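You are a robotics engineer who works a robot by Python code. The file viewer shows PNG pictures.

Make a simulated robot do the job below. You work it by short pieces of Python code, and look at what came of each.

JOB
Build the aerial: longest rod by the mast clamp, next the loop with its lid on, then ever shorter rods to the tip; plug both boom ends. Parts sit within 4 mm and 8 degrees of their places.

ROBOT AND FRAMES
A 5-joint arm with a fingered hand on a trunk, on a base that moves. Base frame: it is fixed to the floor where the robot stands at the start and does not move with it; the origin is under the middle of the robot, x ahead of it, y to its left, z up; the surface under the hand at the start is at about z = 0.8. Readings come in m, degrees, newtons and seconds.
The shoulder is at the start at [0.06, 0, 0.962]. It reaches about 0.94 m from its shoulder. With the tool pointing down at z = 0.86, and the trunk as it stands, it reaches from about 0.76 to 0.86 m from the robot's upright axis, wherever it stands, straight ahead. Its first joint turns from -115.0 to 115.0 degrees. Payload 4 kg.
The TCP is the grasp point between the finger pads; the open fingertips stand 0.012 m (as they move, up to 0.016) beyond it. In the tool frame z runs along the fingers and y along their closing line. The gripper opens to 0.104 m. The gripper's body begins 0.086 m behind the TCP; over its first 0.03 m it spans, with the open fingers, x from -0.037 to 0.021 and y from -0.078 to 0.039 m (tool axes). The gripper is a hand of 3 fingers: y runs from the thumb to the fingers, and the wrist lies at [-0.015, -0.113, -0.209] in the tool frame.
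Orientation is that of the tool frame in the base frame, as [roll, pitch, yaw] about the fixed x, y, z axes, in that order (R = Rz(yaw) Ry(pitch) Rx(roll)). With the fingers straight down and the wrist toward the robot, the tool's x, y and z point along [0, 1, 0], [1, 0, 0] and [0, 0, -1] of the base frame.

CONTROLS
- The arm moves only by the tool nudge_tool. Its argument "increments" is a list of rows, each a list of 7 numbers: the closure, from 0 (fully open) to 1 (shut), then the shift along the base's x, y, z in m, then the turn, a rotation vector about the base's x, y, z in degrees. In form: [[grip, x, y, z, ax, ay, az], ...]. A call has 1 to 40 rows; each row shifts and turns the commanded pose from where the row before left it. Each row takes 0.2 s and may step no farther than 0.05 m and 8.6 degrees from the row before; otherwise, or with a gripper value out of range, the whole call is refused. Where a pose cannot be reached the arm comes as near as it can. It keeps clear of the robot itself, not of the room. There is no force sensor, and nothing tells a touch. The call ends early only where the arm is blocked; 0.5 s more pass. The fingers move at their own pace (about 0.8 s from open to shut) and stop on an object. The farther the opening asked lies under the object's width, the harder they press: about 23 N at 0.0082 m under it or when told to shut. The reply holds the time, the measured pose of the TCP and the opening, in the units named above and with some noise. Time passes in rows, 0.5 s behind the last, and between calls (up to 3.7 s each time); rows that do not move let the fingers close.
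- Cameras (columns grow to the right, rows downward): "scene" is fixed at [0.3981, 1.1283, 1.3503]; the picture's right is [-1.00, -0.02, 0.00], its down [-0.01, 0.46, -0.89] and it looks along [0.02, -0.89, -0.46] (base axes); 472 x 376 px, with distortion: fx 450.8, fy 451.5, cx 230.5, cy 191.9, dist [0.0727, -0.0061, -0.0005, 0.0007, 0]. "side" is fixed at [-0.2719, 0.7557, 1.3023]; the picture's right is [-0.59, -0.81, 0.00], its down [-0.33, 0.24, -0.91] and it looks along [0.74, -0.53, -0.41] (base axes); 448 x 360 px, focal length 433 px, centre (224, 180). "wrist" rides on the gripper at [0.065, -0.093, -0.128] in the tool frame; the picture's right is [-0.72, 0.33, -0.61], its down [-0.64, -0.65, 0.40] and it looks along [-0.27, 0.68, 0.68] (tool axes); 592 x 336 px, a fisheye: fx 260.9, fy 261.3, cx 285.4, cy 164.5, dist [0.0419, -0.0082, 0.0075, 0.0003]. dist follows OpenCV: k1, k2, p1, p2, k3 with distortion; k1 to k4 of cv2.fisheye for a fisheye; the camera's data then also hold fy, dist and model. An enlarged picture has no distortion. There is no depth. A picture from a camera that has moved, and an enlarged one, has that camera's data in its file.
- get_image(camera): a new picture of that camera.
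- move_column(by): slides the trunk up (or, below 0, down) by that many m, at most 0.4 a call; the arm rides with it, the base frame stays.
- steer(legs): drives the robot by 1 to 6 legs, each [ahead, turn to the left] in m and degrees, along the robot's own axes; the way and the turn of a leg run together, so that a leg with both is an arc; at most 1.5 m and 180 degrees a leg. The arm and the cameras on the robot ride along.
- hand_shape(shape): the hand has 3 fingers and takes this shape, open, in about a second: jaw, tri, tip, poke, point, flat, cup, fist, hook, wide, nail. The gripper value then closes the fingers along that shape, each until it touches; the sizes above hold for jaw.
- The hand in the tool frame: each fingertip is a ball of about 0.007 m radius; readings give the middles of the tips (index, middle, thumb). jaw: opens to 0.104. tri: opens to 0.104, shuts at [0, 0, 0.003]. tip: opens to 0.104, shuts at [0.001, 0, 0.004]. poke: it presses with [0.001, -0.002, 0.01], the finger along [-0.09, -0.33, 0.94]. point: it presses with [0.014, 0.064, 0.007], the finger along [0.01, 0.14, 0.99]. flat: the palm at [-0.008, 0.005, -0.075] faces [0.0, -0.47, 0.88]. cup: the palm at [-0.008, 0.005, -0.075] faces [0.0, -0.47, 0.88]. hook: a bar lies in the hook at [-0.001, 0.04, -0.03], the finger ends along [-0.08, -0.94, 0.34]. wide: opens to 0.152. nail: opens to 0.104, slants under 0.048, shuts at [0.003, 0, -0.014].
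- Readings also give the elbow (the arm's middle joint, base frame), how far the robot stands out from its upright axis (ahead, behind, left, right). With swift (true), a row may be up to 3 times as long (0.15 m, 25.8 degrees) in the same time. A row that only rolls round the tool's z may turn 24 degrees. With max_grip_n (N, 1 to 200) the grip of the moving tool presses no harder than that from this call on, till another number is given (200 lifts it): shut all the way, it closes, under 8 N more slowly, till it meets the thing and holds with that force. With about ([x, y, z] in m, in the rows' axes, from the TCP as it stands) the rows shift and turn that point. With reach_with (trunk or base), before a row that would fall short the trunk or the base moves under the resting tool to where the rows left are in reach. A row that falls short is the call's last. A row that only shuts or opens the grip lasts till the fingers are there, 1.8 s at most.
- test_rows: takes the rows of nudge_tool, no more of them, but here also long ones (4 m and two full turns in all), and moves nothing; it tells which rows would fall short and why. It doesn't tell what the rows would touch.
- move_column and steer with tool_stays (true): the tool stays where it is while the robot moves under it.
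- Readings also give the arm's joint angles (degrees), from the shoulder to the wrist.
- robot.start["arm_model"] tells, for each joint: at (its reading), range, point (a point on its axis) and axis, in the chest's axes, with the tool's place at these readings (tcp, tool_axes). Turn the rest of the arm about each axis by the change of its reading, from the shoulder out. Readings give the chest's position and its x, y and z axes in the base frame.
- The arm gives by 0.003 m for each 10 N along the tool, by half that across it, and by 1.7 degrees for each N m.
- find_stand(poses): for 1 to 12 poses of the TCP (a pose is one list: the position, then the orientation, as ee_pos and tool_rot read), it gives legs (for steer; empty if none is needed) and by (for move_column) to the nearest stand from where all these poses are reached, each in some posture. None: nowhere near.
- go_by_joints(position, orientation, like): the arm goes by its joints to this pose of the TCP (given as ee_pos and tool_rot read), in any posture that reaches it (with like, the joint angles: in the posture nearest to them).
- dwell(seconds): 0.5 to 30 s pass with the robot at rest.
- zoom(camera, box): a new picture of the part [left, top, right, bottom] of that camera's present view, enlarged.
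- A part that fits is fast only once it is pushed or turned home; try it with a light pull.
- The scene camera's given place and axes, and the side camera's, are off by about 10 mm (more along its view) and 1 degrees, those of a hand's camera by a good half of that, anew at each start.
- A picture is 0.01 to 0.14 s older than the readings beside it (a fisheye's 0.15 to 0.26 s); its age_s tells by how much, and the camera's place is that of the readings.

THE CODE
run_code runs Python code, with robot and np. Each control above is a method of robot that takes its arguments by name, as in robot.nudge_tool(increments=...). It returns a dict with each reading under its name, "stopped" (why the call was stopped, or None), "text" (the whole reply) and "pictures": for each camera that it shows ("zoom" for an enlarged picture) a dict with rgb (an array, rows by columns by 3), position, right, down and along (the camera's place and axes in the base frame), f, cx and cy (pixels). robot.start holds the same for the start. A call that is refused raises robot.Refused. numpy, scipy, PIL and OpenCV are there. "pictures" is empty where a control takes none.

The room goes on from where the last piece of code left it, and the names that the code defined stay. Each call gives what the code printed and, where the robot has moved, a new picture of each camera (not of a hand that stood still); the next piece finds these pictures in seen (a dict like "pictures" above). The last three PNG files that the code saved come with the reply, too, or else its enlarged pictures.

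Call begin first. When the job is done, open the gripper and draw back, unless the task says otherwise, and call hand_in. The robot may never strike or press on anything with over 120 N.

Request:
begin()

```text
The code runs in /workdir/runs/start0.
clock: 0.0
ee_pos: [0.5816, -0.3415, 1.0199]
tool_rot: [-179.9, 0.1, 55.4]
finger_gap: 0.1037
shape: jaw
fingertips: [[0.0057, 0.0575, 0.0028], [-0.011, 0.0591, 0.0042], [0.0004, -0.0583, 0.0016]]
joint angles: [34.6, 20.8, 0.0, 81.3, 0.0, 41.0, -0.2]
elbow: [0.1902, -0.0889, 1.265]
trunk travel left (down, up): [-0.475, 0.515]
robot x, y, heading: [-0.003, 0.004, 0.2]
stands out: [0.644, 0.286, 0.326, 0.401]
chest position: [0.0005, 0.0001, 0.9621]
chest axes: [[1.0, 0.0, 0.0], [0.0, 1.0, 0.0], [0.0, 0.0, 1.0]]
at 0 s; pictures: scene, wrist, side
```

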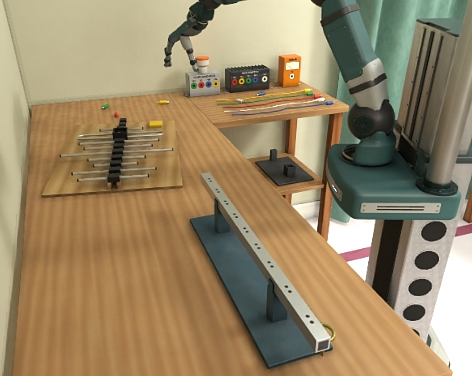

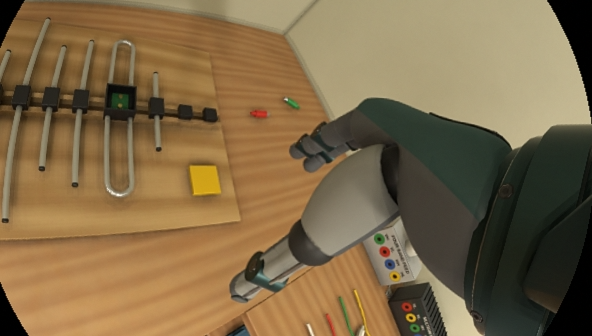

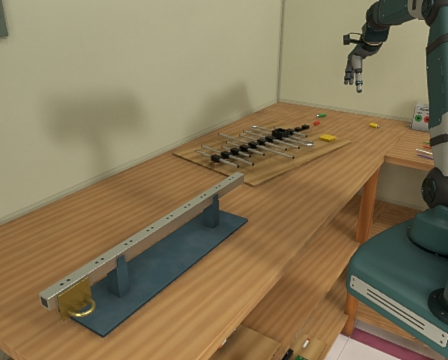

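```python
import json
print({k:v for k,v in robot.start.items() if k not in('pictures','text')})
for k,p in robot.start['pictures'].items():
    print(k,{a:(b if a!='rgb' else b.shape) for a,b in p.items()})
z=robot.zoom(camera='scene',box=[30,90,200,210])
z=robot.zoom(camera='scene',box=[170,160,370,376])
z=robot.zoom(camera='side',box=[20,160,270,350])
```

```text
{'stopped': None, 'clock': 0.0, 'ee_pos': [0.5816, -0.3415, 1.0199], 'tool_rot': [-179.9, 0.1, 55.4], 'finger_gap': 0.1037, 'shape': 'jaw', 'fingertips': [[0.0057, 0.0575, 0.0028], [-0.011, 0.0591, 0.0042], [0.0004, -0.0583, 0.0016]], 'joint angles': [34.6, 20.8, 0.0, 81.3, 0.0, 41.0, -0.2], 'elbow': [0.1902, -0.0889, 1.265], 'trunk travel left (down, up)': [-0.475, 0.515], 'robot x, y, heading': [-0.003, 0.004, 0.2], 'stands out': [0.644, 0.286, 0.326, 0.401], 'chest position': [0.0005, 0.0001, 0.9621], 'chest axes': [[1.0, 0.0, 0.0], [0.0, 1.0, 0.0], [0.0, 0.0, 1.0]], 'arm_model': {'at': [34.6, 20.77, 0.0, 81.25, 0.0, 40.97, -0.17], 'range': [[-112.0, 112.0], [-18.0, 155.0], [0.0, 0.0], [2.0, 147.0], [0.0, 0.0], [-115.0, 115.0], [-172.0, 172.0]], 'point': [[0.06, 0.0, -0.0999], [0.06, 0.0, 0.0001], [0.0897, -0.0205, 0.0953], [0.1878, -0.0882, 0.3041], [0.2856, -0.1556, 0.317], [0.4797, -0.2895, 0.2668], [0.5144, -0.3135, 0.2109]], 'axis': [[0.0, 0.0, -1.0], [0.5678, 0.8232, 0.0], [0.0, 0.0, 0.0], [0.5678, 0.8232, 0.0], [0.0, 0.0, 0.0], [0.5678, 0.8232, 0.0], [0.4955, -0.3418, -0.7985]], 'slides': [False, False, False, False, False, False, False], 'tcp': [0.5817, -0.3416, 0.0576], 'tool_axes': [[0.5658, 0.8246, -0.0018], [0.8246, -0.5658, 0.0001], [-0.0009, -0.0016, -1.0]]}}
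scene {'position': array([0.3981, 1.1283, 1.3503]), 'right': array([-0.9998, -0.019 ,  0.    ]), 'down': array([-0.0088,  0.4634, -0.8861]), 'along': array([ 0.0169, -0.8859, -0.4635]), 'f': 450.8, 'cx': 230.5, 'cy': 191.9, 'fy': 451.5, 'dist': array([ 0.0727, -0.0061, -0.0005,  0.0007,  0.    ]), 'model': 'radial', 'age_s': 0.041, 'rgb': (376, 472, 3)}
wrist {'position': array([ 0.5399, -0.2366,  1.1476]), 'right': array([-0.138 , -0.7782,  0.6126]), 'down': array([-0.9011, -0.1581, -0.4038]), 'along': array([ 0.411 , -0.6078, -0.6795]), 'f': 260.9, 'cx': 285.4, 'cy': 164.5, 'fy': 261.3, 'dist': array([ 0.0419, -0.0082,  0.0075,  0.0003]), 'model': 'fisheye', 'age_s': 0.253, 'rgb': (336, 592, 3)}
side {'position': array([-0.2719,  0.7557,  1.3023]), 'right': array([-0.5868, -0.8098,  0.    ]), 'down': array([-0.3337,  0.2418, -0.9111]), 'along': array([ 0.7378, -0.5346, -0.4121]), 'f': 433.3, 'cx': 224.0, 'cy': 180.0, 'age_s': 0.035, 'rgb': (360, 448, 3)}
at 0 s; pictures: 002_zoom.png, 003_zoom.png, 004_zoom.png
```

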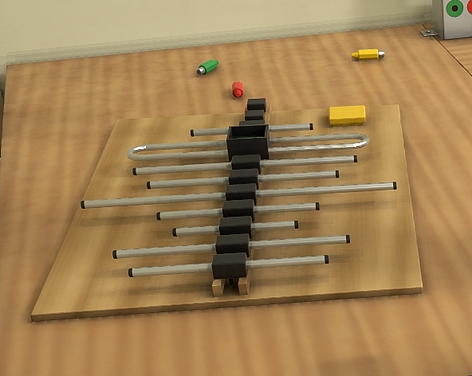

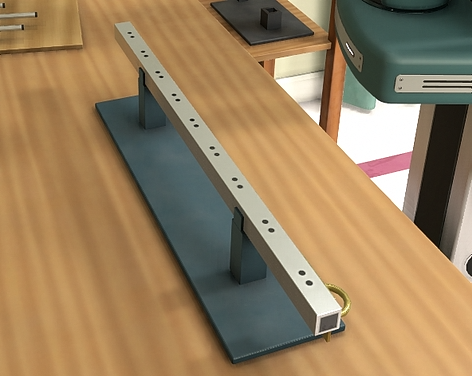

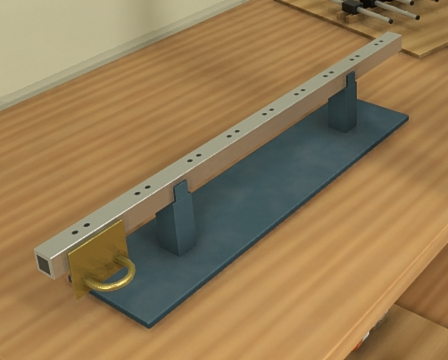

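```python
z=robot.zoom(camera='wrist',box=[0,0,260,240])
z=robot.zoom(camera='side',box=[170,100,350,200])
z=robot.zoom(camera='scene',box=[85,105,175,195])
```

```text
at 0 s; pictures: 005_zoom.png, 006_zoom.png, 007_zoom.png
```

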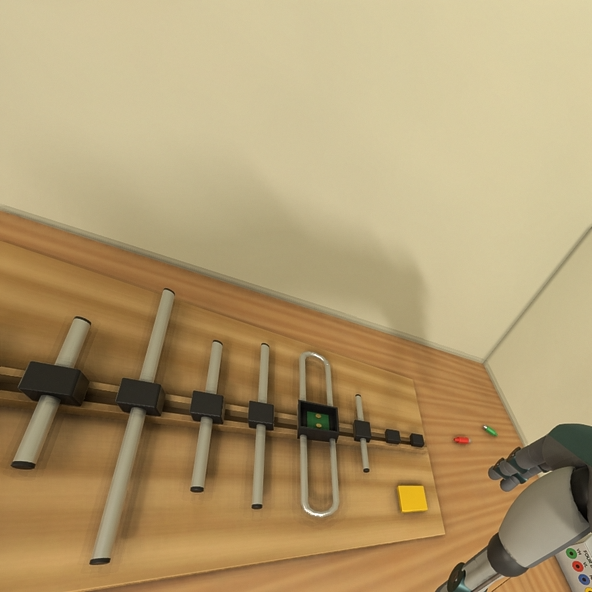

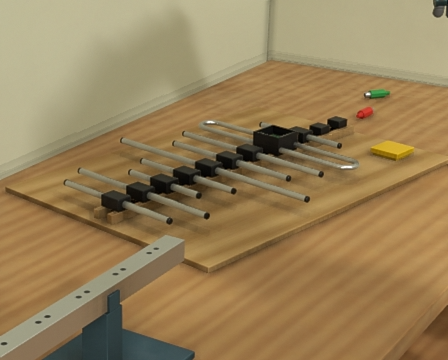

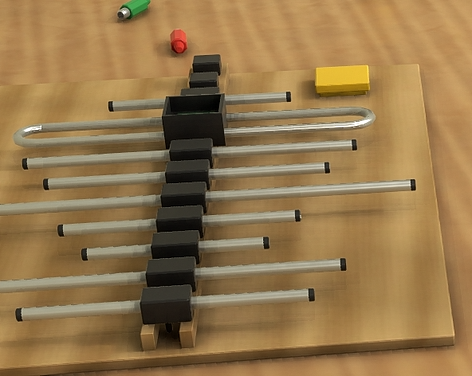

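```python
import cv2, numpy as np
from scipy.spatial.transform import Rotation as Rot
from scipy.optimize import least_squares
from PIL import Image, ImageDraw
np.set_printoptions(precision=4,suppress=True,linewidth=160)
def camR(p): return np.array([p['right'],p['down'],p['along']],float).T
def Kof(p): return np.array([[p['f'],0,p['cx']],[0,p.get('fy',p['f']),p['cy']],[0,0,1.]])
def ray(p,uv):
    uv=np.array(uv,float).reshape(-1,1,2);K=Kof(p)
    m=p.get('model')
    if m=='fisheye': n=cv2.fisheye.undistortPoints(uv,K,np.array(p['dist'],float))
    elif m=='radial': n=cv2.undistortPoints(uv,K,np.array(p['dist'],float))
    else: n=cv2.undistortPoints(uv,K,np.zeros(5))
    n=n.reshape(-1,2);d=np.c_[n,np.ones(len(n))]@camR(p).T
    return d/np.linalg.norm(d,axis=1,keepdims=True)
def proj(p,X):
    X=np.array(X,float).reshape(-1,3);c=(X-p['position'])@camR(p);K=Kof(p);m=p.get('model')
    if m=='fisheye':
        r=np.hypot(c[:,0],c[:,1]);th=np.arctan2(r,c[:,2]);k=p['dist']
        td=th*(1+k[0]*th**2+k[1]*th**4+k[2]*th**6+k[3]*th**8)
        return np.c_[K[0,0]*td*c[:,0]/r+K[0,2],K[1,1]*td*c[:,1]/r+K[1,2]]
    d=np.array(p['dist'],float) if m=='radial' else np.zeros(5)
    return cv2.projectPoints(c,np.zeros(3),np.zeros(3),K,d)[0].reshape(-1,2)
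def onz(p,uv,z):
    d=ray(p,uv);o=np.array(p['position']);return o+d*((z-o[2])/d[:,2])[:,None]
def tri(obs):
    A=np.zeros((3,3));b=np.zeros(3);L=[]
    for p,uv in obs:
        d=ray(p,uv)[0];M=np.eye(3)-np.outer(d,d);A+=M;b+=M@p['position'];L.append((M,np.array(p['position'])))
    X=np.linalg.solve(A,b);return X,[round(float(np.linalg.norm(M@(X-o))),4) for M,o in L]
S0=robot.start['pictures']
sc,sd,wr=S0['scene'],S0['side'],S0['wrist']
zs=robot.zoom(camera='scene',box=[170,160,370,376])['pictures']['zoom']
zd=robot.zoom(camera='side',box=[20,160,270,350])['pictures']['zoom']
print({a:(b if a!='rgb' else b.shape) for a,b in zs.items()})
hs=[(305,277.5),(268,226),(238,183),(214,150),(194,122.5),(176.5,97),(160,75),(145,54),(133,35)]
hd=[(80.5,228.5),(142.5,190),(194,158),(233,134),(267,113),(300,92.5),(328,75),(355,58),(379,43)]
for a,b in zip(hs,hd): print(tri([(zs,a),(zd,b)]))
print('table edge',onz(sc,[(225,138),(330,245),(440,372)],0.8))
print('table edge side',onz(sd,[(385,157),(205,358)],0.8))
print('wall',onz(sc,[(30,105),(14,370)],0.8), onz(sd,[(0,232),(280,102)],0.8))
print('board',onz(sc,[(41,194),(182,186),(174,121),(73,124)],0.806))
print('side table',onz(sc,[(217,125),(348,110),(305,83)],0.8))
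print('rail',onz(sc,[(113,180),(123,120)],0.83))
```

```text
{'position': array([0.3981, 1.1283, 1.3503]), 'right': array([-0.9998, -0.019 ,  0.    ]), 'down': array([-0.0088,  0.4634, -0.8861]), 'along': array([ 0.0169, -0.8859, -0.4635]), 'f': 794.6, 'cx': 167.2, 'cy': 55.9, 'age_s': 0.041, 'rgb': (376, 472, 3)}
(array([0.2963, 0.6392, 0.8943]), [0.001, 0.001])
(array([0.3201, 0.5759, 0.8939]), [0.0007, 0.0007])
(array([0.3426, 0.5152, 0.8942]), [0.0, 0.0])
(array([0.3633, 0.4623, 0.8939]), [0.0012, 0.0012])
(array([0.3828, 0.4116, 0.8936]), [0.0018, 0.0018])
(array([0.402 , 0.3585, 0.8936]), [0.0017, 0.0017])
(array([0.4219, 0.3074, 0.8931]), [0.002, 0.002])
(array([0.442, 0.254, 0.893]), [0.0021, 0.0021])
(array([0.4598, 0.2035, 0.894 ]), [0.0024, 0.0024])
table edge [[ 0.4445 -0.3187  0.8   ]
 [ 0.2005  0.3175  0.8   ]
 [ 0.099   0.6421  0.8   ]]
table edge side [[ 0.4703 -0.4158  0.8   ]
 [ 0.1282  0.5004  0.8   ]]
wall [[ 1.2476 -0.6681  0.8   ]
 [ 0.7279  0.6506  0.8   ]] [[ 0.6925  0.6719  0.8   ]
 [ 1.19   -0.6267  0.8   ]]
board [[ 0.9013  0.1089  0.806 ]
 [ 0.5481  0.0565  0.806 ]
 [ 0.6382 -0.474   0.806 ]
 [ 0.9959 -0.4283  0.806 ]]
side table [[ 0.4777 -0.4507  0.8   ]
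 [-0.0364 -0.635   0.8   ]
 [ 0.0803 -1.0624  0.8   ]]
rail [[ 0.725   0.0729  0.83  ]
 [ 0.8092 -0.4086  0.83  ]]
at 0 s; pictures: 008_zoom.png, 009_zoom.png
```

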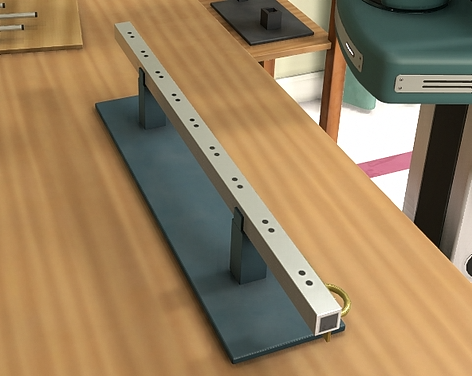

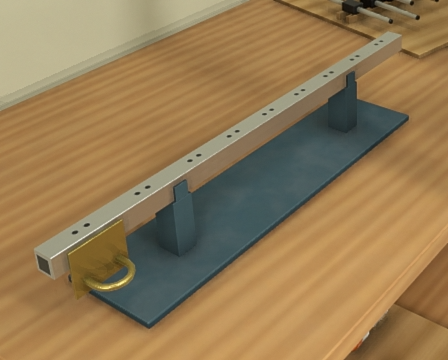

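```python
import time
AM=robot.start['arm_model']
def Rm(rpy): return Rot.from_euler('xyz',rpy,degrees=True).as_matrix()
def rpy(R): return Rot.from_matrix(R).as_euler('xyz',degrees=True)
def Rv(v,deg): 
    v=np.array(v,float);return Rot.from_rotvec(v/np.linalg.norm(v)*np.radians(deg)).as_matrix()
def Rz(d): return Rv([0,0,1],d)
R0=Rot.from_matrix(np.array(AM['tool_axes']).T).as_matrix()
JI=[0,1,3,5,6]
def fk(q,full=False):
    R=np.eye(3);t=np.zeros(3);pts=[]
    for j,qq in zip(JI,q):
        p=np.array(AM['point'][j]);pts.append(R@p+t)
        Rj=Rv(AM['axis'][j],qq-AM['at'][j]);t=R@(p-Rj@p)+t;R=R@Rj
    if full: return R@AM['tcp']+t,R@R0,pts
    return R@AM['tcp']+t,R@R0
A_T=R0.T@np.array(AM['axis'][6]);A_T/=np.linalg.norm(A_T)
W_T=R0.T@(np.array(AM['point'][5])-AM['tcp'])
print(A_T,W_T,R0.T@(np.array(AM['point'][6])-AM['tcp']))
print(fk([0,0,0,0,0],True))
z=robot.zoom(camera='scene',box=[300,130,472,376])
z=robot.zoom(camera='side',box=[200,150,448,360])
```

```text
[-0.      0.6019  0.7986] [-0.0151 -0.1136 -0.2092] [-0.0152 -0.0714 -0.1533]
(array([0.0952, 0.0151, 0.9294]), array([[ 0.    , -0.7986,  0.6018],
       [ 1.    ,  0.    ,  0.    ],
       [-0.    ,  0.6018,  0.7986]]), [array([ 0.06  ,  0.    , -0.0999]), array([0.06  , 0.    , 0.0001]), array([ 0.0974, -0.    ,  0.3394]), array([ 0.06 , -0.   ,  0.694]), array([ 0.06  , -0.0001,  0.764 ])])
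at 0 s; pictures: 010_zoom.png, 011_zoom.png
```

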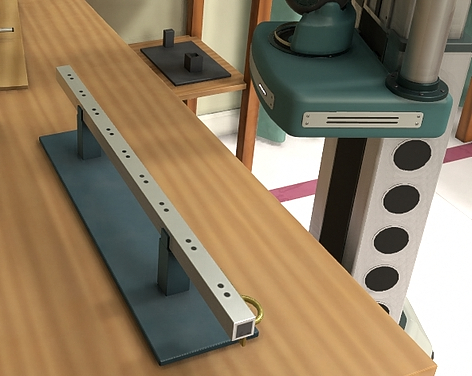

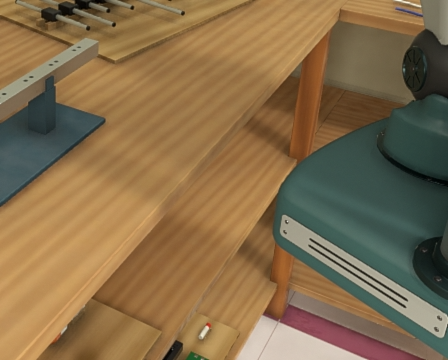

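```python
R00=fk([0,0,0,0,0])[1]
class St: pass
st=St();st.grip=0.0;st.log=[]
def upd(r):
    st.r=r;st.pos=np.array(r['ee_pos']);st.R=Rm(r['tool_rot'])
    st.cp=np.array(r['chest position']);st.cR=np.array(r['chest axes']).T
    st.head=np.degrees(np.arctan2(st.cR[1,0],st.cR[0,0]))
    q=r['joint angles'];st.q=np.array([q[j] for j in JI])
    st.beta=st.q[1]+st.q[2]+st.q[3];st.roll=st.q[4]
    st.log.append({k:v for k,v in r.items() if k not in('pictures','text')})
    return r
def show(r=None):
    r=r or st.r
    print('t',r['clock'],'pos',r['ee_pos'],'rot',r['tool_rot'],'gap',r['finger_gap'],'q',st.q,'chest',r['chest position'],'hd %.2f'%st.head,'stop',r['stopped'])
def shoulder(): return st.cp+Rz(st.head)@np.array([0.06,0,0])
def oriFor(pos,beta,roll,sh=None):
    sh=shoulder() if sh is None else sh
    Rl=Rv([0,1,0],beta)@Rz(roll)@R00
    lat=-(Rl@W_T)[1]
    d=np.array(pos)-sh;az=np.degrees(np.arctan2(d[1],d[0])-np.arcsin(lat/np.hypot(d[0],d[1])))
    return Rz(az)@Rl,az
L1=np.hypot(.0374,.3394);L2=np.hypot(.0374,.3546);o1=np.degrees(np.arctan2(.0374,.3394));o2=-np.degrees(np.arctan2(.0374,.3546))
def ikq(pos,beta,roll,sh=None,head=None):
    sh=shoulder() if sh is None else sh;head=st.head if head is None else head
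    R,az=oriFor(pos,beta,roll,sh);w=Rz(-az)@(np.array(pos)+R@W_T-sh)
    D=np.hypot(w[0],w[2]);c=(D*D-L1*L1-L2*L2)/(2*L1*L2)
    if abs(c)>1: return None
    e=np.degrees(np.arccos(c));a1=np.degrees(np.arctan2(w[0],w[2])-np.arctan2(L2*np.sin(np.radians(e)),L1+L2*c))
    q2=a1-o1;q4=e+o1-o2
    return np.array([((head-az+180)%360)-180,q2,q4,beta-q2-q4,roll])
LIM=np.array([[-112,112],[-18,155],[2,147],[-115,115],[-172,172]])
def okq(q,m=1): return q is not None and np.all(q>LIM[:,0]+m) and np.all(q<LIM[:,1]-m)
def rowsTo(pos,beta=None,roll=None,step=0.03,astep=6,grip=None,frm=None):
    p0,R_,b0,r0=frm if frm else (st.pos,st.R,st.beta,st.roll)
    beta=b0 if beta is None else beta;roll=r0 if roll is None else roll
    g=st.grip if grip is None else grip
    pos=np.array(pos,float)
    daz=abs(oriFor(pos,beta,roll)[1]-oriFor(p0,b0,r0)[1])
    n=int(max(1,np.ceil(np.linalg.norm(pos-p0)/step),np.ceil(np.linalg.norm([beta-b0,roll-r0,daz*1.3])/astep)))
    rows=[];pp=p0;Rp=R_
    for i in range(1,n+1):
        s=i/n;p=p0+(pos-p0)*s;b=b0+(beta-b0)*s;ro=r0+(roll-r0)*s
        q=ikq(p,b,ro)
        if not okq(q,0): raise Exception('unreachable %s %s %s %s'%(p,b,ro,q))
        R=oriFor(p,b,ro)[0]
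        rows.append([g,*(p-pp),*np.degrees(Rot.from_matrix(R@Rp.T).as_rotvec())]);pp=p;Rp=R
    return [[float(x) for x in r] for r in rows],(pp,Rp,beta,roll)
def go(pos,beta=None,roll=None,step=0.03,astep=6,quiet=False,**kw):
    rows,end=rowsTo(pos,beta,roll,step,astep)
    for i in range(0,len(rows),40):
        r=upd(robot.nudge_tool(increments=rows[i:i+40],**kw))
        if r['stopped']: print('STOPPED',r['text']);break
    if not quiet: show();print('  err mm',(st.pos-end[0])*1000,'deg',np.degrees(Rot.from_matrix(st.R@end[1].T).as_rotvec()))
    return r
upd(robot.start);print(ikq(st.pos,st.beta,st.roll),st.q)
r=upd(robot.move_column(by=0.25));print(r['text'])
print(ikq([0.66,-0.15,1.0],180,0),ikq([0.66,-0.15,1.0],165,0))
```

```text
[34.6267 20.7312 81.2398 41.1289 -0.2   ] [34.6 20.8 81.3 41.  -0.2]
clock: 3.5
ee_pos: [0.5809, -0.3409, 1.2677]
tool_rot: [-179.9, 0.1, 55.4]
finger_gap: 0.1037
shape: jaw
fingertips: [[0.0057, 0.0575, 0.0028], [-0.011, 0.0591, 0.0042], [0.0004, -0.0583, 0.0016]]
joint angles: [34.6, 20.8, 0.0, 81.0, 0.0, 41.3, -0.2]
elbow: [0.1895, -0.0895, 1.5144]
trunk travel left (down, up): [-0.725, 0.265]
robot x, y, heading: [-0.003, 0.004, 0.2]
stands out: [0.645, 0.286, 0.326, 0.401]
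chest position: [0.0004, -0.0001, 1.2087]
chest axes: [[1.0, 0.0, -0.0001], [0.0, 1.0, 0.0], [0.0001, 0.0, 1.0]]
[15.4393 60.3559 53.4081 66.236   0.    ] [15.4393 48.1798 76.4334 40.3869  0.    ]
at 3 s; pictures: scene, wrist, side
```

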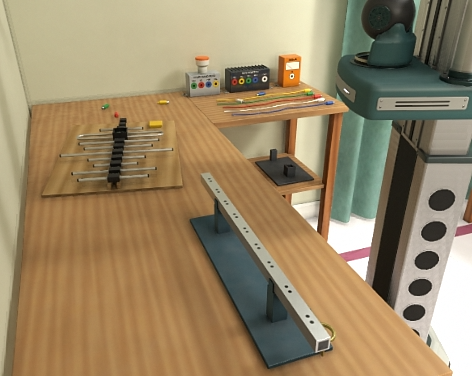

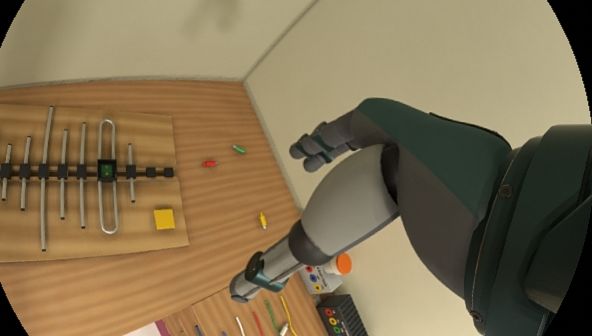

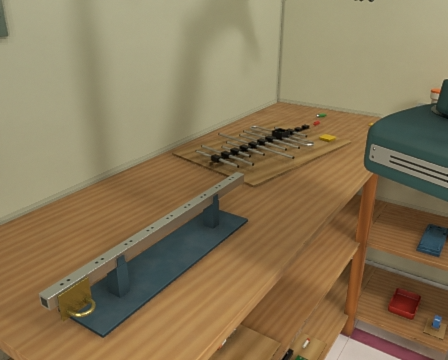

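```python
r=go([0.68,-0.22,1.0],168,0)
print(r['text'])
print(list(r['pictures'].keys()))
```

```text
t 6.2 pos [0.6803, -0.2211, 1.0022] rot [-155.3, 0.0, 69.2] gap 0.1037 q [20.9 57.7 57.8 52.3 -0.2] chest [-0.0007, -0.0012, 1.2091] hd 0.00 stop None
  err mm [ 0.3 -1.1  2.2] deg [-0.1086 -0.2822  0.0587]
clock: 6.2
ee_pos: [0.6803, -0.2211, 1.0022]
tool_rot: [-155.3, 0.0, 69.2]
finger_gap: 0.1037
shape: jaw
fingertips: [[0.0057, 0.0575, 0.0028], [-0.011, 0.0591, 0.0042], [0.0004, -0.0583, 0.0016]]
joint angles: [20.9, 57.7, 0.0, 57.8, 0.0, 52.3, -0.2]
elbow: [0.347, -0.1127, 1.3591]
joints allow a turn about the tool's z of: [0.0, 0.0]
trunk travel left (down, up): [-0.725, 0.265]
robot x, y, heading: [-0.003, 0.004, 0.2]
stands out: [0.759, 0.286, 0.326, 0.326]
chest position: [-0.0007, -0.0012, 1.2091]
chest axes: [[1.0, 0.0, 0.0004], [0.0, 1.0, 0.0], [-0.0004, 0.0, 1.0]]
[]
at 6 s; pictures: scene, wrist, side
```

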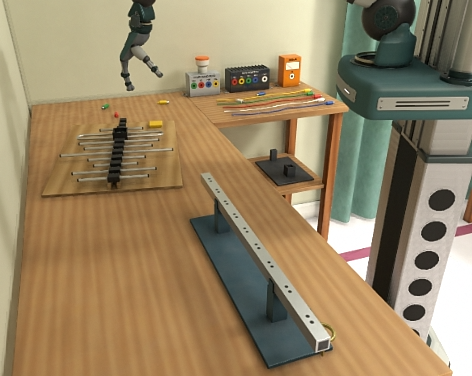

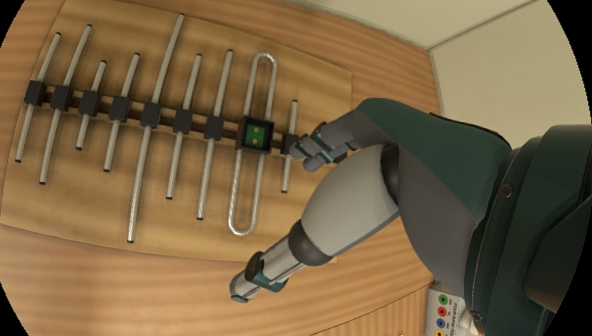

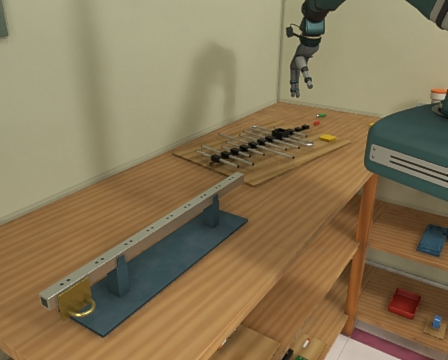

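```python
def zoom(cam,box): return robot.zoom(camera=cam,box=[float(b) for b in box])['pictures']['zoom']
def img(cam): return robot.get_image(camera=cam)['pictures'][cam]
W1=seen['wrist']
def info(p): print({a:(b if a!='rgb' else b.shape) for a,b in p.items()})
info(W1)
za=zoom('wrist',[10,50,130,170]);info(za)
zb=zoom('wrist',[190,70,310,190]);info(zb)
zc=zoom('scene',[85,145,165,205]);info(zc)
```

```text
{'position': array([ 0.6732, -0.1507,  1.1564]), 'right': array([ 0.2624, -0.8685,  0.4205]), 'down': array([-0.9397, -0.3291, -0.0933]), 'along': array([ 0.2194, -0.3706, -0.9025]), 'f': 260.9, 'cx': 285.4, 'cy': 164.5, 'fy': 261.3, 'dist': array([ 0.0419, -0.0082,  0.0075,  0.0003]), 'model': 'fisheye', 'age_s': 0.224, 'rgb': (336, 592, 3)}
{'position': array([ 0.6732, -0.1507,  1.1564]), 'right': array([ 0.2624, -0.8685,  0.4205]), 'down': array([-0.9397, -0.3291, -0.0933]), 'along': array([ 0.2194, -0.3706, -0.9025]), 'f': 541.3, 'cx': 952.4, 'cy': 485.0, 'age_s': 0.224, 'rgb': (592, 592, 3)}
{'position': array([ 0.6732, -0.1507,  1.1564]), 'right': array([ 0.2624, -0.8685,  0.4205]), 'down': array([-0.9397, -0.3291, -0.0933]), 'along': array([ 0.2194, -0.3706, -0.9025]), 'f': 1196.3, 'cx': 474.3, 'cy': 469.5, 'age_s': 0.224, 'rgb': (592, 592, 3)}
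{'position': array([0.3981, 1.1283, 1.3503]), 'right': array([-0.9998, -0.019 ,  0.    ]), 'down': array([-0.0088,  0.4634, -0.8861]), 'along': array([ 0.0169, -0.8859, -0.4635]), 'f': 2686.3, 'cx': 861.2, 'cy': 288.3, 'age_s': 0.045, 'rgb': (376, 472, 3)}
at 6 s; pictures: 016_zoom.png, 017_zoom.png, 018_zoom.png
```

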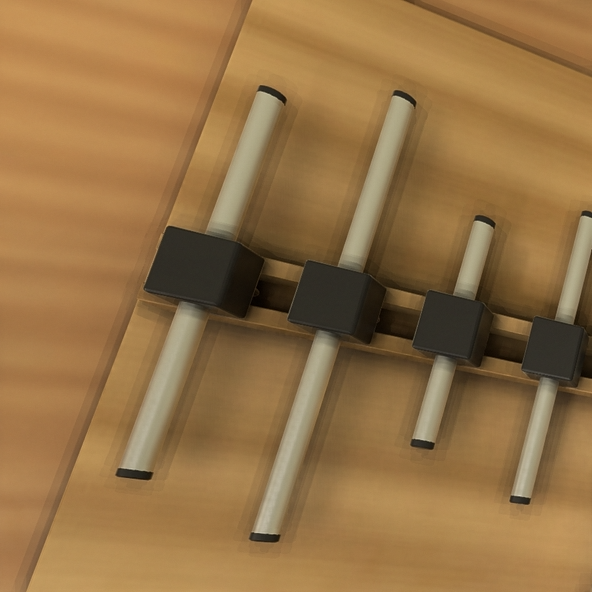

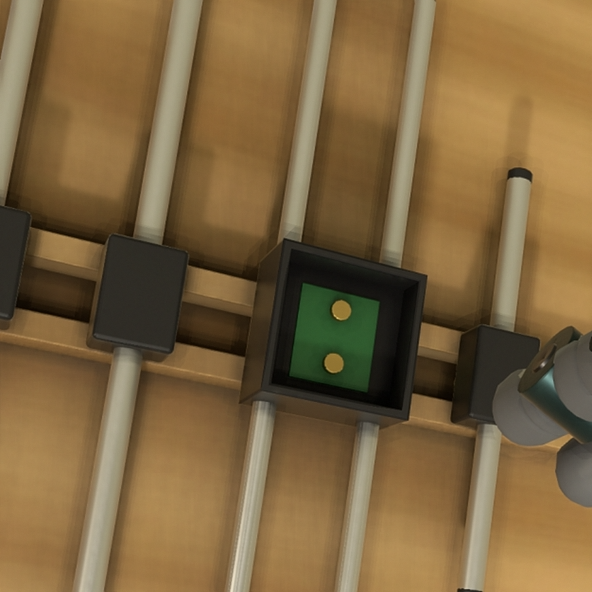

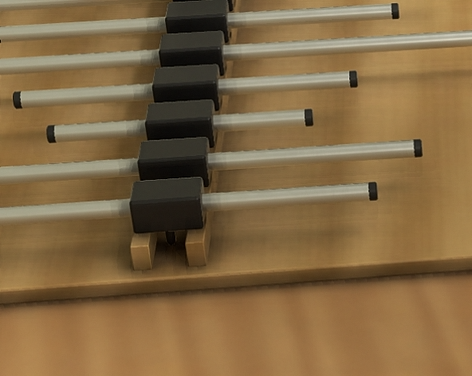

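```python
CAM_T=np.array([0.065,-0.093,-0.128])
W0=S0['wrist'];_R=Rm(robot.start['tool_rot'])
CR_T=_R.T@camR(W0);CP_T=_R.T@(W0['position']-np.array(robot.start['ee_pos']))
CR_T2=st.R.T@camR(W1);CP_T2=st.R.T@(W1['position']-st.pos)
print(CR_T,CP_T,CR_T2,CP_T2,sep='\n')
def wristnom():
    p=dict(W0);R=st.R@CR_T;p.update(position=st.pos+st.R@CP_T,right=R[:,0],down=R[:,1],along=R[:,2]);return p
SZ={'wrist':(592,336),'scene':(472,376),'side':(448,360)}
def look(cam,X,half=None,px=None):
    p={'scene':sc,'side':sd}.get(cam) or wristnom()
    uv=proj(p,X)[0];h=px/2 if px else half/np.linalg.norm(np.array(X)-p['position'])*p['f']
    W,H=SZ[cam];hx=h;hy=h if cam=='wrist' else h*H/W
    cx=np.clip(uv[0],hx,W-hx);cy=np.clip(uv[1],hy,H-hy)
    z=zoom(cam,[cx-hx,cy-hy,cx+hx,cy+hy]);z['cam']=cam;z['tp']=st.pos.copy();z['tR']=st.R.copy();return z
def recenter(p,X,half,size=700,up=(0,0,1),gamma=0.75):
    o=np.array(p['position']);a=np.array(X)-o;D=np.linalg.norm(a);a/=D
    r=np.cross(a,up);r/=np.linalg.norm(r);d=np.cross(a,r);f=size/2*D/half
    q=dict(position=o,right=r,down=d,along=a,f=f,cx=size/2,cy=size/2)
    Hm=Kof(q)@camR(q).T@camR(p)@np.linalg.inv(Kof(p))
    im=cv2.warpPerspective(p['rgb'],Hm,(size,size),flags=cv2.INTER_CUBIC)
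    q['rgb']=(255*(im/255.)**gamma).astype(np.uint8);return q
_n=[0]
def save(*ims,name=None):
    ims=[i['rgb'] if isinstance(i,dict) else i for i in ims]
    H=max(i.shape[0] for i in ims)
    im=np.hstack([np.pad(i,((0,H-i.shape[0]),(0,0),(0,0))) for i in ims])
    _n[0]+=1;fn=name or 'v%03d.png'%_n[0];Image.fromarray(im).save(fn);return fn
go([0.64,0.05,0.90],150,0)
X=np.array([0.728,0.062,0.83])
z1=look('wrist',X,0.05);v1=recenter(z1,X,0.05);save(v1)
```

```text
[[-0.72   -0.6411 -0.2657]
 [ 0.3272 -0.6512  0.6846]
 [-0.6119  0.4061  0.6788]]
[ 0.0624 -0.0941 -0.1276]
[[-0.7187 -0.6413 -0.2685]
 [ 0.3273 -0.6529  0.683 ]
 [-0.6134  0.403   0.6792]]
[ 0.0633 -0.0932 -0.1269]
t 8.7 pos [0.6406, 0.05, 0.8995] rot [-172.7, 0.1, 93.5] gap 0.1037 q [-3.4 48.8 99.8  1.8 -0.1] chest [-0.0002, -0.0012, 1.2091] hd 0.00 stop None
  err mm [ 0.6 -0.  -0.5] deg [-0.1191  0.2909 -0.0521]
at 9 s; pictures: scene, wrist, side, v001.png
```

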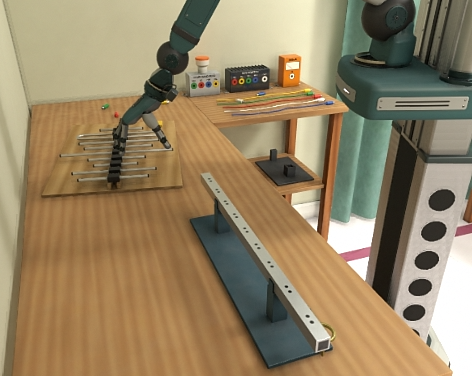

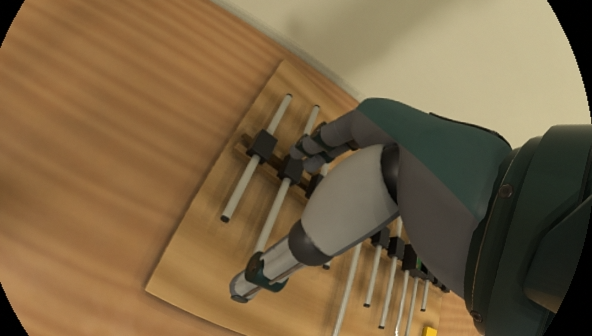

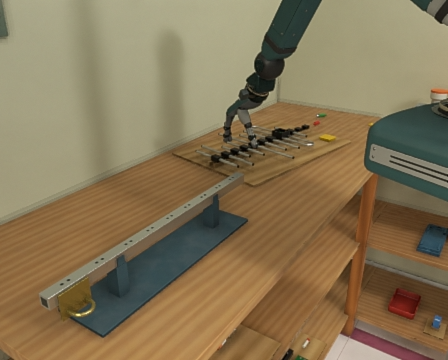

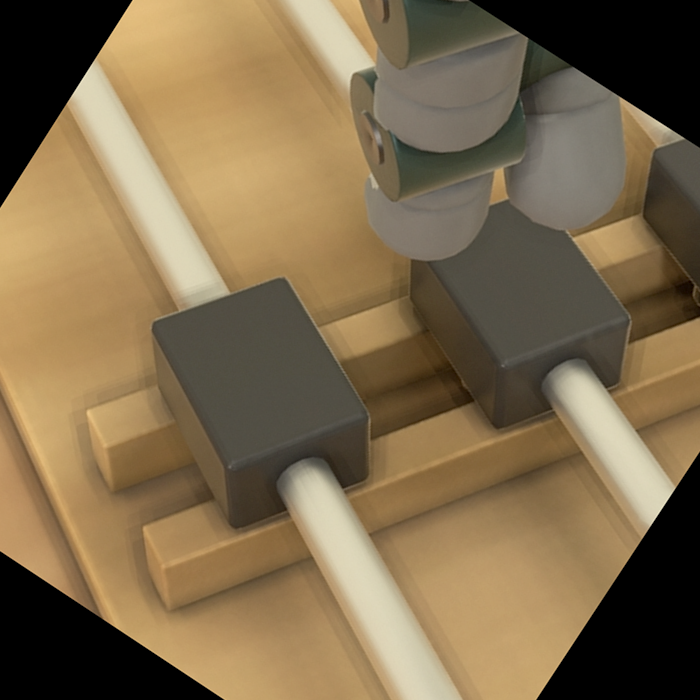

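```python
t0=time.time();P=[];Q=[]
for i in range(10):
    r=upd(robot.dwell(seconds=0.5));P.append(r['ee_pos']+r['tool_rot']+r['chest position']+r['robot x, y, heading']);Q.append(r['joint angles'])
P=np.array(P);print(P,P.std(0),np.array(Q).std(0),time.time()-t0,r['clock'])
go([0.66,0.0,0.96],155,0,quiet=True)
go([0.66,-0.40,0.96],150,0)
z1=look('wrist',[0.80,-0.38,0.83],0.07);v1=recenter(z1,[0.80,-0.38,0.83],0.06)
z2=look('wrist',[0.69,-0.39,0.81],0.05);v2=recenter(z2,[0.69,-0.39,0.81],0.05);save(v1,v2)
```

```text
[[   0.6411    0.0503    0.8986 -172.6       0.       93.5      -0.0002   -0.001     1.2091   -0.003     0.004     0.2   ]
 [   0.6412    0.0502    0.8986 -172.6       0.       93.5      -0.0003    0.0011    1.2094   -0.003     0.004     0.2   ]
 [   0.6412    0.0501    0.8986 -172.6       0.       93.5      -0.0003    0.0011    1.2094   -0.003     0.004     0.2   ]
 [   0.6412    0.0502    0.8986 -172.6       0.       93.5      -0.0003    0.0011    1.2094   -0.003     0.004     0.2   ]
 [   0.6412    0.0502    0.8986 -172.6       0.       93.5      -0.0003    0.0011    1.2094   -0.003     0.004     0.2   ]
 [   0.6412    0.0501    0.8986 -172.6       0.       93.5      -0.0003    0.0011    1.2094   -0.003     0.004     0.2   ]
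 [   0.6412    0.0502    0.8986 -172.6       0.       93.5      -0.0003    0.0011    1.2094   -0.003     0.004     0.2   ]
 [   0.6412    0.0502    0.8986 -172.6       0.       93.5      -0.0003    0.0011    1.2094   -0.003     0.004     0.2   ]
 [   0.6412    0.0501    0.8986 -172.6       0.       93.5      -0.0003    0.0011    1.2094   -0.003     0.004     0.2   ]
 [   0.6412    0.0502    0.8986 -172.6       0.       93.5      -0.0003    0.0011    1.2094   -0.003     0.004     0.2   ]] [0.     0.0001 0.     0.     0.     0.     0.     0.0006 0.0001 0.     0.     0.    ] [0. 0. 0. 0. 0. 0. 0.] 2.473468780517578 13.8
t 18.1 pos [0.6603, -0.3997, 0.9594] rot [-172.5, 0.0, 55.1] gap 0.1037 q [34.8 61.2 61.2 28.1  0. ] chest [-0.0004, 0.001, 1.2094] hd 0.00 stop None
  err mm [ 0.3  0.3 -0.6] deg [0.2841 0.4086 0.0564]
at 18 s; pictures: scene, wrist, side, v002.png
```

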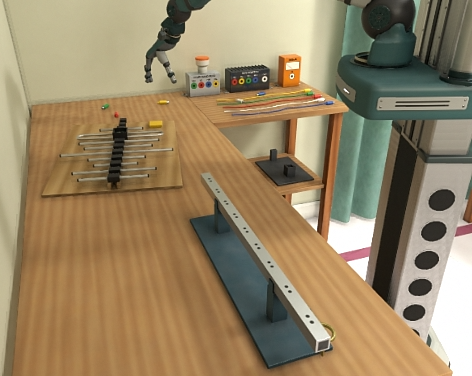

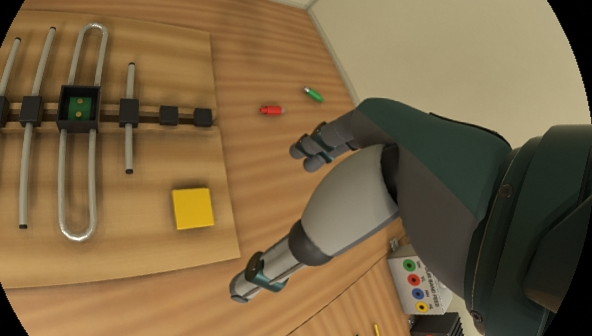

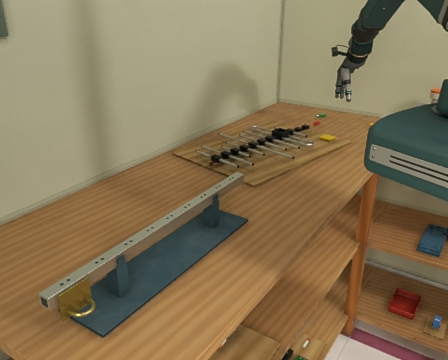

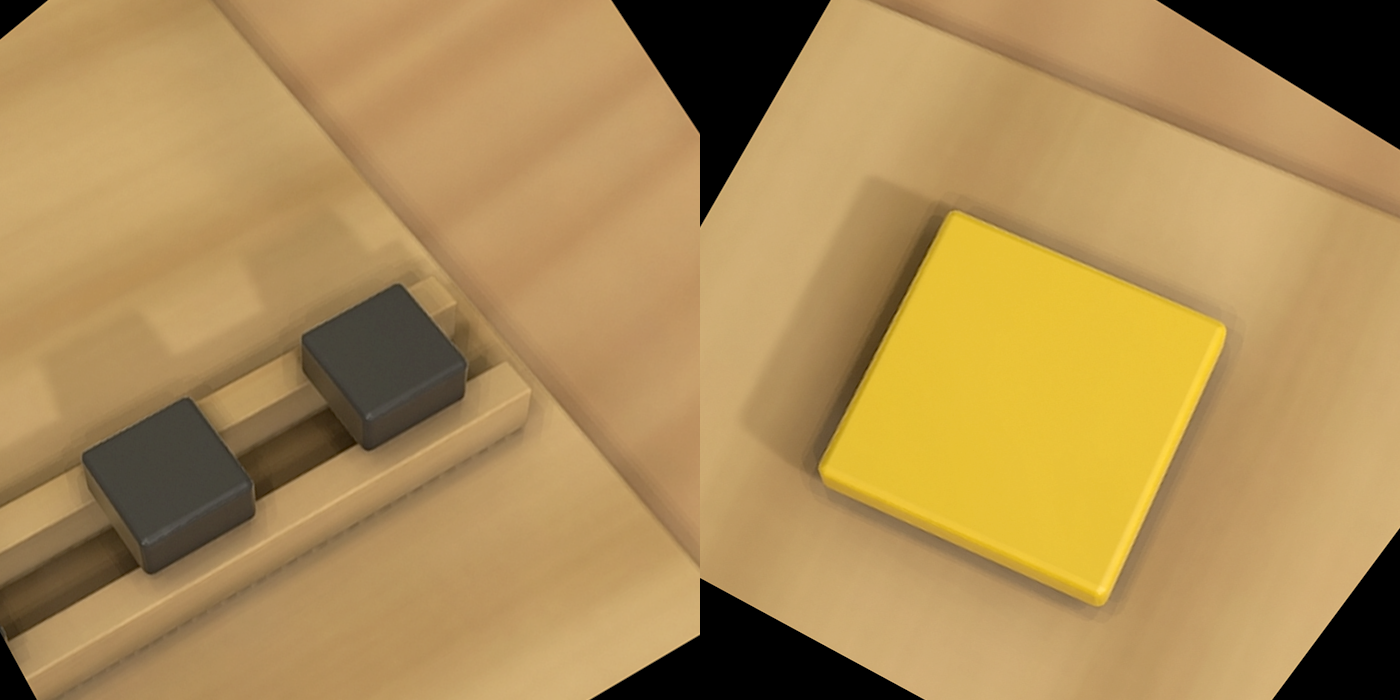

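```python
HS=np.array([tri([(zs,a),(zd,b)])[0] for a,b in zip(hs,hd)])
go([0.60,-0.1,1.03],160,0,quiet=True)
go([0.40,0.25,1.0],170,0)
z1=look('wrist',HS[5],px=200);v1=recenter(z1,HS[5],0.1);save(v1)
```

```text
t 23.8 pos [0.3991, 0.2527, 0.9995] rot [-152.5, 0.0, 124.5] gap 0.1037 q [-34.6  25.2 118.3  27.    0.2] chest [-0.0002, 0.0013, 1.2092] hd 0.00 stop None
  err mm [-0.9  2.7 -0.5] deg [-0.2815  0.4104  0.3821]
at 24 s; pictures: scene, wrist, side, v003.png
```

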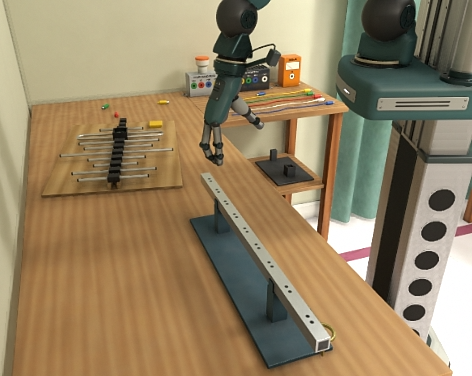

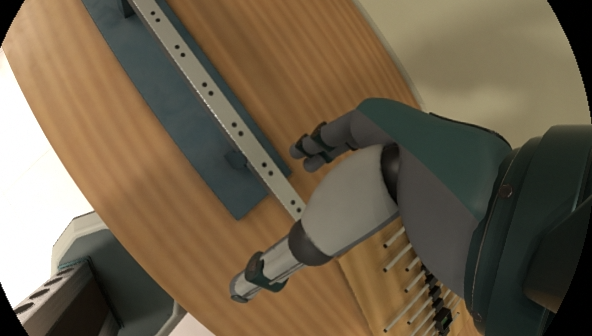

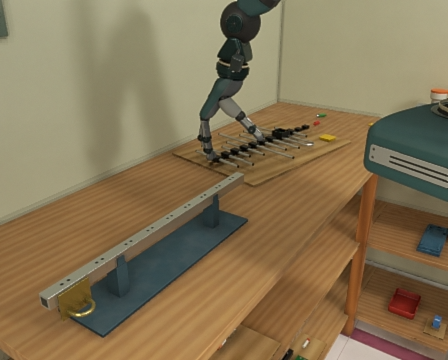

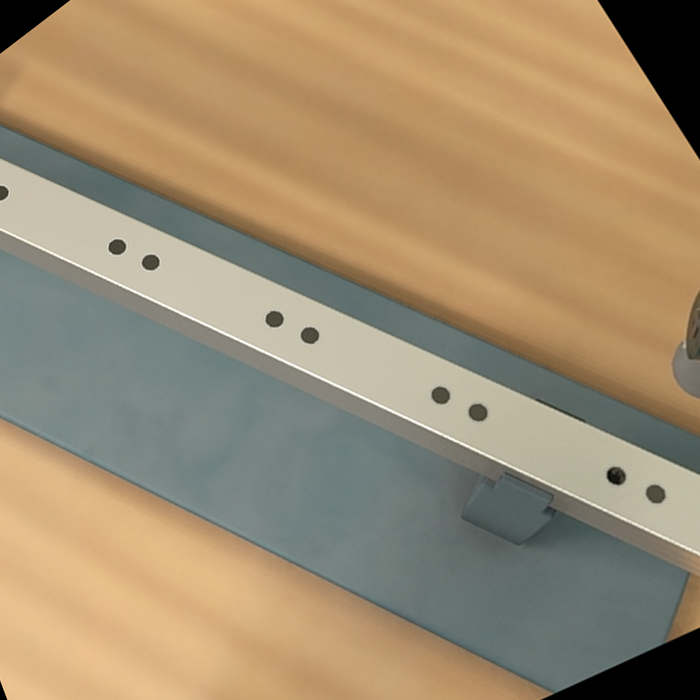

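```python
from scipy import ndimage as ndi
BD=HS[0]-HS[-1];BD[2]=0;BD/=np.linalg.norm(BD)   # along boom toward the mast
def planeview(p,C,ex,ey,hx,hy,res=0.00015):
    xs=np.arange(-hx,hx,res);ys=np.arange(-hy,hy,res)
    G=np.array(C)+xs[None,:,None]*np.array(ex)+ys[:,None,None]*np.array(ey)
    c=(G-p['position'])@camR(p)
    if p.get('model') in('fisheye','radial'): uv=proj(p,G.reshape(-1,3)).reshape(G.shape[:2]+(2,))
    else: uv=np.stack([p['f']*c[...,0]/c[...,2]+p['cx'],p.get('fy',p['f'])*c[...,1]/c[...,2]+p['cy']],-1)
    return cv2.remap(p['rgb'],uv[...,0].astype(np.float32),uv[...,1].astype(np.float32),cv2.INTER_CUBIC),G
BN=np.array([BD[1],-BD[0],0])
def findpair(p,C,rng=0.022):
    im,G=planeview(p,C,BD,BN,rng+0.004,rng,0.0002);g=im.astype(float).mean(2)
    yy,xx=np.mgrid[-25:26,-55:56]*0.2
    T=1-((np.hypot(xx-6,yy)<2.7)|(np.hypot(xx+6,yy)<2.7)).astype(np.float32)
    m=cv2.matchTemplate(g.astype(np.float32),cv2.GaussianBlur(T,(0,0),1.5),cv2.TM_CCOEFF_NORMED)
    j,i=np.unravel_index(m.argmax(),m.shape)
    if m.max()<0.8: return None
    out=[]
    for s in(30,-30):
        ci,cj=i+55+s,j+25
        for it in range(3):
            Y,X=np.mgrid[:g.shape[0],:g.shape[1]];rr=np.hypot(X-ci,Y-cj)
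            bg=np.median(g[(rr>18)&(rr<24)]);fg=np.median(g[rr<8])
            w=np.clip(((bg-g)/(bg-fg)-0.25)/0.5,0,1)*(rr<20);ci=(w*X).sum()/w.sum();cj=(w*Y).sum()/w.sum()
        P=G[0,0]+ci*0.0002*BD+cj*0.0002*BN;out.append(proj(p,P)[0])
    return out
CAL=[]
def collect():
    upd(robot.dwell(seconds=1.0))
    w=wristnom();uv=proj(w,HS);got=[]
    for k in range(9):
        u,v=uv[k]
        if not(70<u<520 and 25<v<311): continue
        z=look('wrist',HS[k],px=100);pr=findpair(z,HS[k])
        if pr:
            for s in(0,1): CAL.append(dict(k=k,s=s,uv=pr[s],p={a:b for a,b in z.items() if a!='rgb'},n=len(POSES)))
            got.append(k)
    POSES.append(st.log[-1]);print(len(POSES)-1,got,st.q)
POSES=[]
collect()
for pos,b,ro in [([0.42,0.33,0.97],150,0),([0.36,0.46,0.98],180,0),([0.42,0.45,1.0],180,60),([0.45,0.30,1.0],180,100),([0.45,0.30,1.05],160,40),([0.40,0.36,0.99],180,-60),([0.34,0.52,0.99],180,-110),([0.36,0.50,0.99],155,-30),([0.45,0.2,0.99],175,10)]:
    try: go(pos,b,ro,quiet=True);collect()
    except Exception as e: print(e)
save(img('wrist'))
```

```text
0 [4, 5, 6, 7] [-34.7  25.1 118.3  27.    0.4]
1 [2, 3, 4, 5, 6] [-40.7  29.7 122.   -1.8   0.1]
2 [1, 2, 3, 4] [-55.1  48.9  78.9  52.3  -0.3]
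3 [1, 2, 3, 4] [-47.6  46.5  80.   53.5  60.2]
4 [4, 5, 6, 7] [-33.7  31.3 107.8  40.5  99.7]
5 [3, 4, 5, 6, 7] [-33.5  21.2 116.1  22.9  40.2]
6 [1, 2, 3, 5, 6, 7] [-49.3  39.6  94.6  45.7 -60.3]
7 [2, 3, 4, 5] [ -65.5   49.1   76.8   54.  -110.2]
8 [0, 1, 2, 3, 4] [-59.5  39.3  96.4  19.4 -30.1]
9 [4, 5, 6, 7, 8] [-24.4  30.  112.3  32.7   9.8]
at 56 s; pictures: scene, wrist, side, v004.png
```

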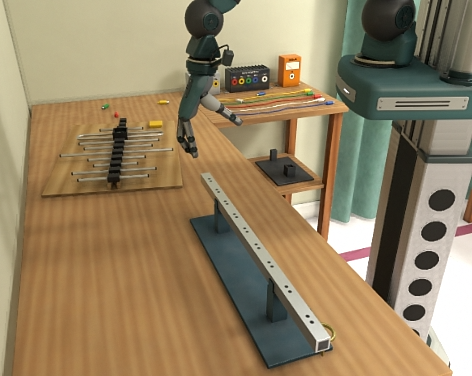

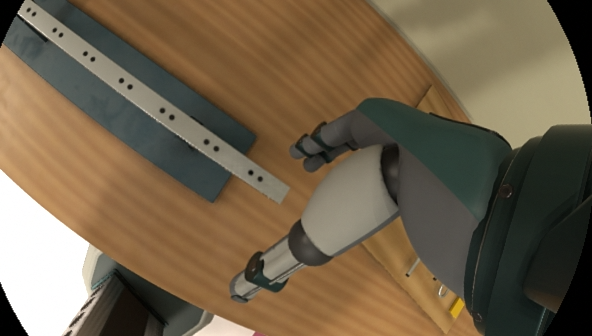

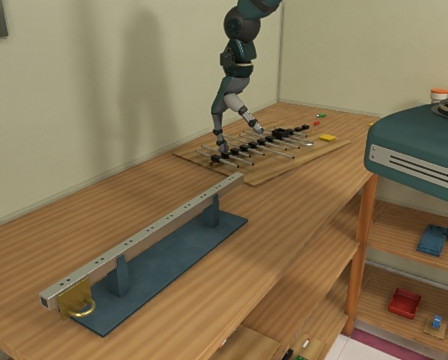

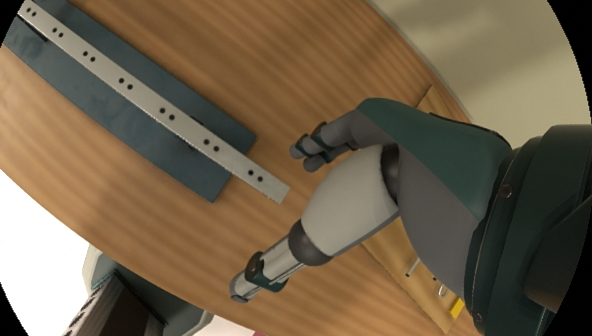

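```python
for n,ps in enumerate(POSES):
    p=[c for c in CAL if c['n']==n][0]['p'];R=Rm(ps['tool_rot'])
    q=[ps['joint angles'][j] for j in JI];t,Rf=fk(q);cR=np.array(ps['chest axes']).T
    print(n,(R.T@(p['position']-ps['ee_pos']))*1000,np.degrees(Rot.from_matrix(R.T@camR(p)@CR_T.T).as_rotvec()),(cR@t+ps['chest position']-ps['ee_pos'])*1000,np.degrees(Rot.from_matrix(cR@Rf@R.T).as_rotvec()))
def holes(x):
    c=x[:3];d=np.array([np.cos(x[3]),np.sin(x[3]),0]);s=np.r_[0,x[4:12]];h=x[12]
    return np.array([[c-d*s[k]+d*h,c-d*s[k]-d*h] for k in range(9)])
def camcorr(c,y,mode):
    p=dict(c['p']);ps=POSES[c['n']]
    if mode=='pic': R=camR(p);o=np.array(p['position'])
    elif mode=='ee': Rt=Rm(ps['tool_rot']);R=Rt@CR_T;o=ps['ee_pos']+Rt@CP_T
    else:
        t,Rf=fk([ps['joint angles'][j] for j in JI]);cR=np.array(ps['chest axes']).T;Rt=cR@Rf;R=Rt@CR_T;o=cR@t+np.array([0,0,1.2092])+Rt@CP_T
    o=o+R@y[:3];R=R@Rot.from_rotvec(y[3:6]).as_matrix()
    p.update(position=o,right=R[:,0],down=R[:,1],along=R[:,2]);return p
def res(x,mode):
    H=holes(x);out=[]
    for c in CAL:
        p=camcorr(c,x[13:19],mode);d=ray(p,c['uv'])[0];v=H[c['k'],c['s']]-p['position'];out.append((v-d*(v@d))*1000)
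    return np.ravel(out)
x0=np.r_[HS[0],np.arctan2(BD[1],BD[0]),np.linalg.norm(HS[1:]-HS[0],axis=1),0.006,np.zeros(6)]
SOL={}
for mode in('pic','ee','fk'):
    s=least_squares(res,x0,args=(mode,),x_scale=0.01);SOL[mode]=s.x
    print(mode,'rms',np.sqrt((s.fun**2).mean()*1.5),s.x[:3],np.degrees(s.x[3]),s.x[4:13],s.x[13:16]*1000,np.degrees(s.x[16:]))
    f=s.fun.reshape(-1,3);print(np.array([f[[c['n']==n for c in CAL]].mean(0) for n in range(len(POSES))]).round(2).tolist())
```

```text
0 [  64.7647  -93.1943 -127.2306] [-0.101  -0.1742  0.1392] [ 2.0842  1.5152 -0.4602] [ 0.0221 -0.099   0.014 ]
1 [  64.1337  -94.6645 -128.936 ] [0.1702 0.0062 0.1112] [ 1.0522 -1.5081 -0.3425] [-0.1059  0.1855  0.022 ]
2 [  66.3712  -93.7193 -126.0937] [-0.0853 -0.1828  0.0762] [ 1.2416 -0.0619 -1.797 ] [ 0.0642 -0.054  -0.0916]
3 [  62.8853  -93.9678 -127.2906] [-0.0042 -0.1722  0.1039] [ 1.1475  0.0321 -0.6222] [ 0.0892 -0.0209  0.0084]
4 [  62.3169  -91.5007 -126.977 ] [-0.0265 -0.0163  0.0634] [ 0.6216 -0.4378 -0.9511] [-0.0401 -0.0107  0.0079]
5 [  63.2859  -93.8062 -127.4483] [-0.0069 -0.1669  0.1243] [ 0.9389  0.365  -1.6506] [-0.0789  0.0306  0.026 ]
6 [  68.0241  -92.0243 -128.6091] [ 0.0736 -0.2755  0.0646] [ 0.3109  0.2436 -0.1272] [-0.034  -0.0991  0.0083]
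7 [  65.9957  -90.4196 -129.0753] [ 0.0089 -0.193   0.1858] [ 1.3337 -0.2072 -0.6068] [ 0.0713 -0.0463  0.0084]
8 [  65.7531  -93.92   -126.824 ] [ 0.1656 -0.1792  0.0769] [ 1.2274 -0.5306 -0.883 ] [-0.138   0.0152  0.1174]
9 [  64.2112  -94.8363 -126.9274] [-0.0635 -0.0463  0.2126] [ 1.3727 -0.2555 -1.1684] [ 0.05   -0.0116 -0.0553]
pic rms 0.5402875347574944 [0.2996 0.642  0.8922] 110.71089180574192 [0.0659 0.1306 0.1856 0.2407 0.2956 0.3508 0.4058 0.4604 0.006 ] [ 2.953   3.7856 -8.0955] [ 0.1276 -0.4465 -0.2171]
[[-0.28, 0.79, 0.1], [-0.03, -0.38, -0.2], [-0.07, -0.52, -0.05], [0.43, 0.64, -0.21], [-1.11, -0.84, 0.35], [-0.24, 0.56, 0.02], [0.21, -0.02, 0.1], [0.55, -0.29, 0.1], [-0.3, 0.35, -0.02], [0.7, -0.33, -0.15]]
ee rms 0.5323861292573514 [0.3007 0.6465 0.8929] 110.61273930058597 [0.0686 0.1338 0.189  0.2439 0.2991 0.3542 0.4095 0.464  0.006 ] [ 1.7552  1.9231 -9.1313] [ 0.2429 -0.1394 -0.2233]
[[0.82, 0.94, 0.39], [0.36, -0.59, -0.08], [-0.71, 0.04, -0.18], [0.01, 0.64, -0.03], [-0.5, -0.41, 0.14], [-0.31, 0.4, 0.01], [-0.65, -0.02, -0.06], [0.33, 0.24, 0.03], [0.41, -0.51, 0.03], [0.37, -0.44, -0.16]]
fk rms 0.23178265936154582 [0.3009 0.6446 0.8915] 110.66546477755499 [0.0677 0.1327 0.1877 0.2426 0.2977 0.3527 0.4076 0.4625 0.006 ] [ 0.5575  0.7715 -7.0646] [-0.0136 -0.0626 -0.2664]
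[[-0.1, -0.38, -0.09], [0.07, 0.2, 0.13], [-0.43, 0.08, -0.07], [0.22, 0.08, -0.07], [-0.04, -0.15, -0.01], [-0.12, 0.16, 0.02], [-0.09, 0.19, 0.02], [-0.0, 0.12, -0.01], [0.28, -0.39, 0.02], [0.14, 0.0, 0.01]]
at 56 s; pictures: none, as the robot has not moved
```

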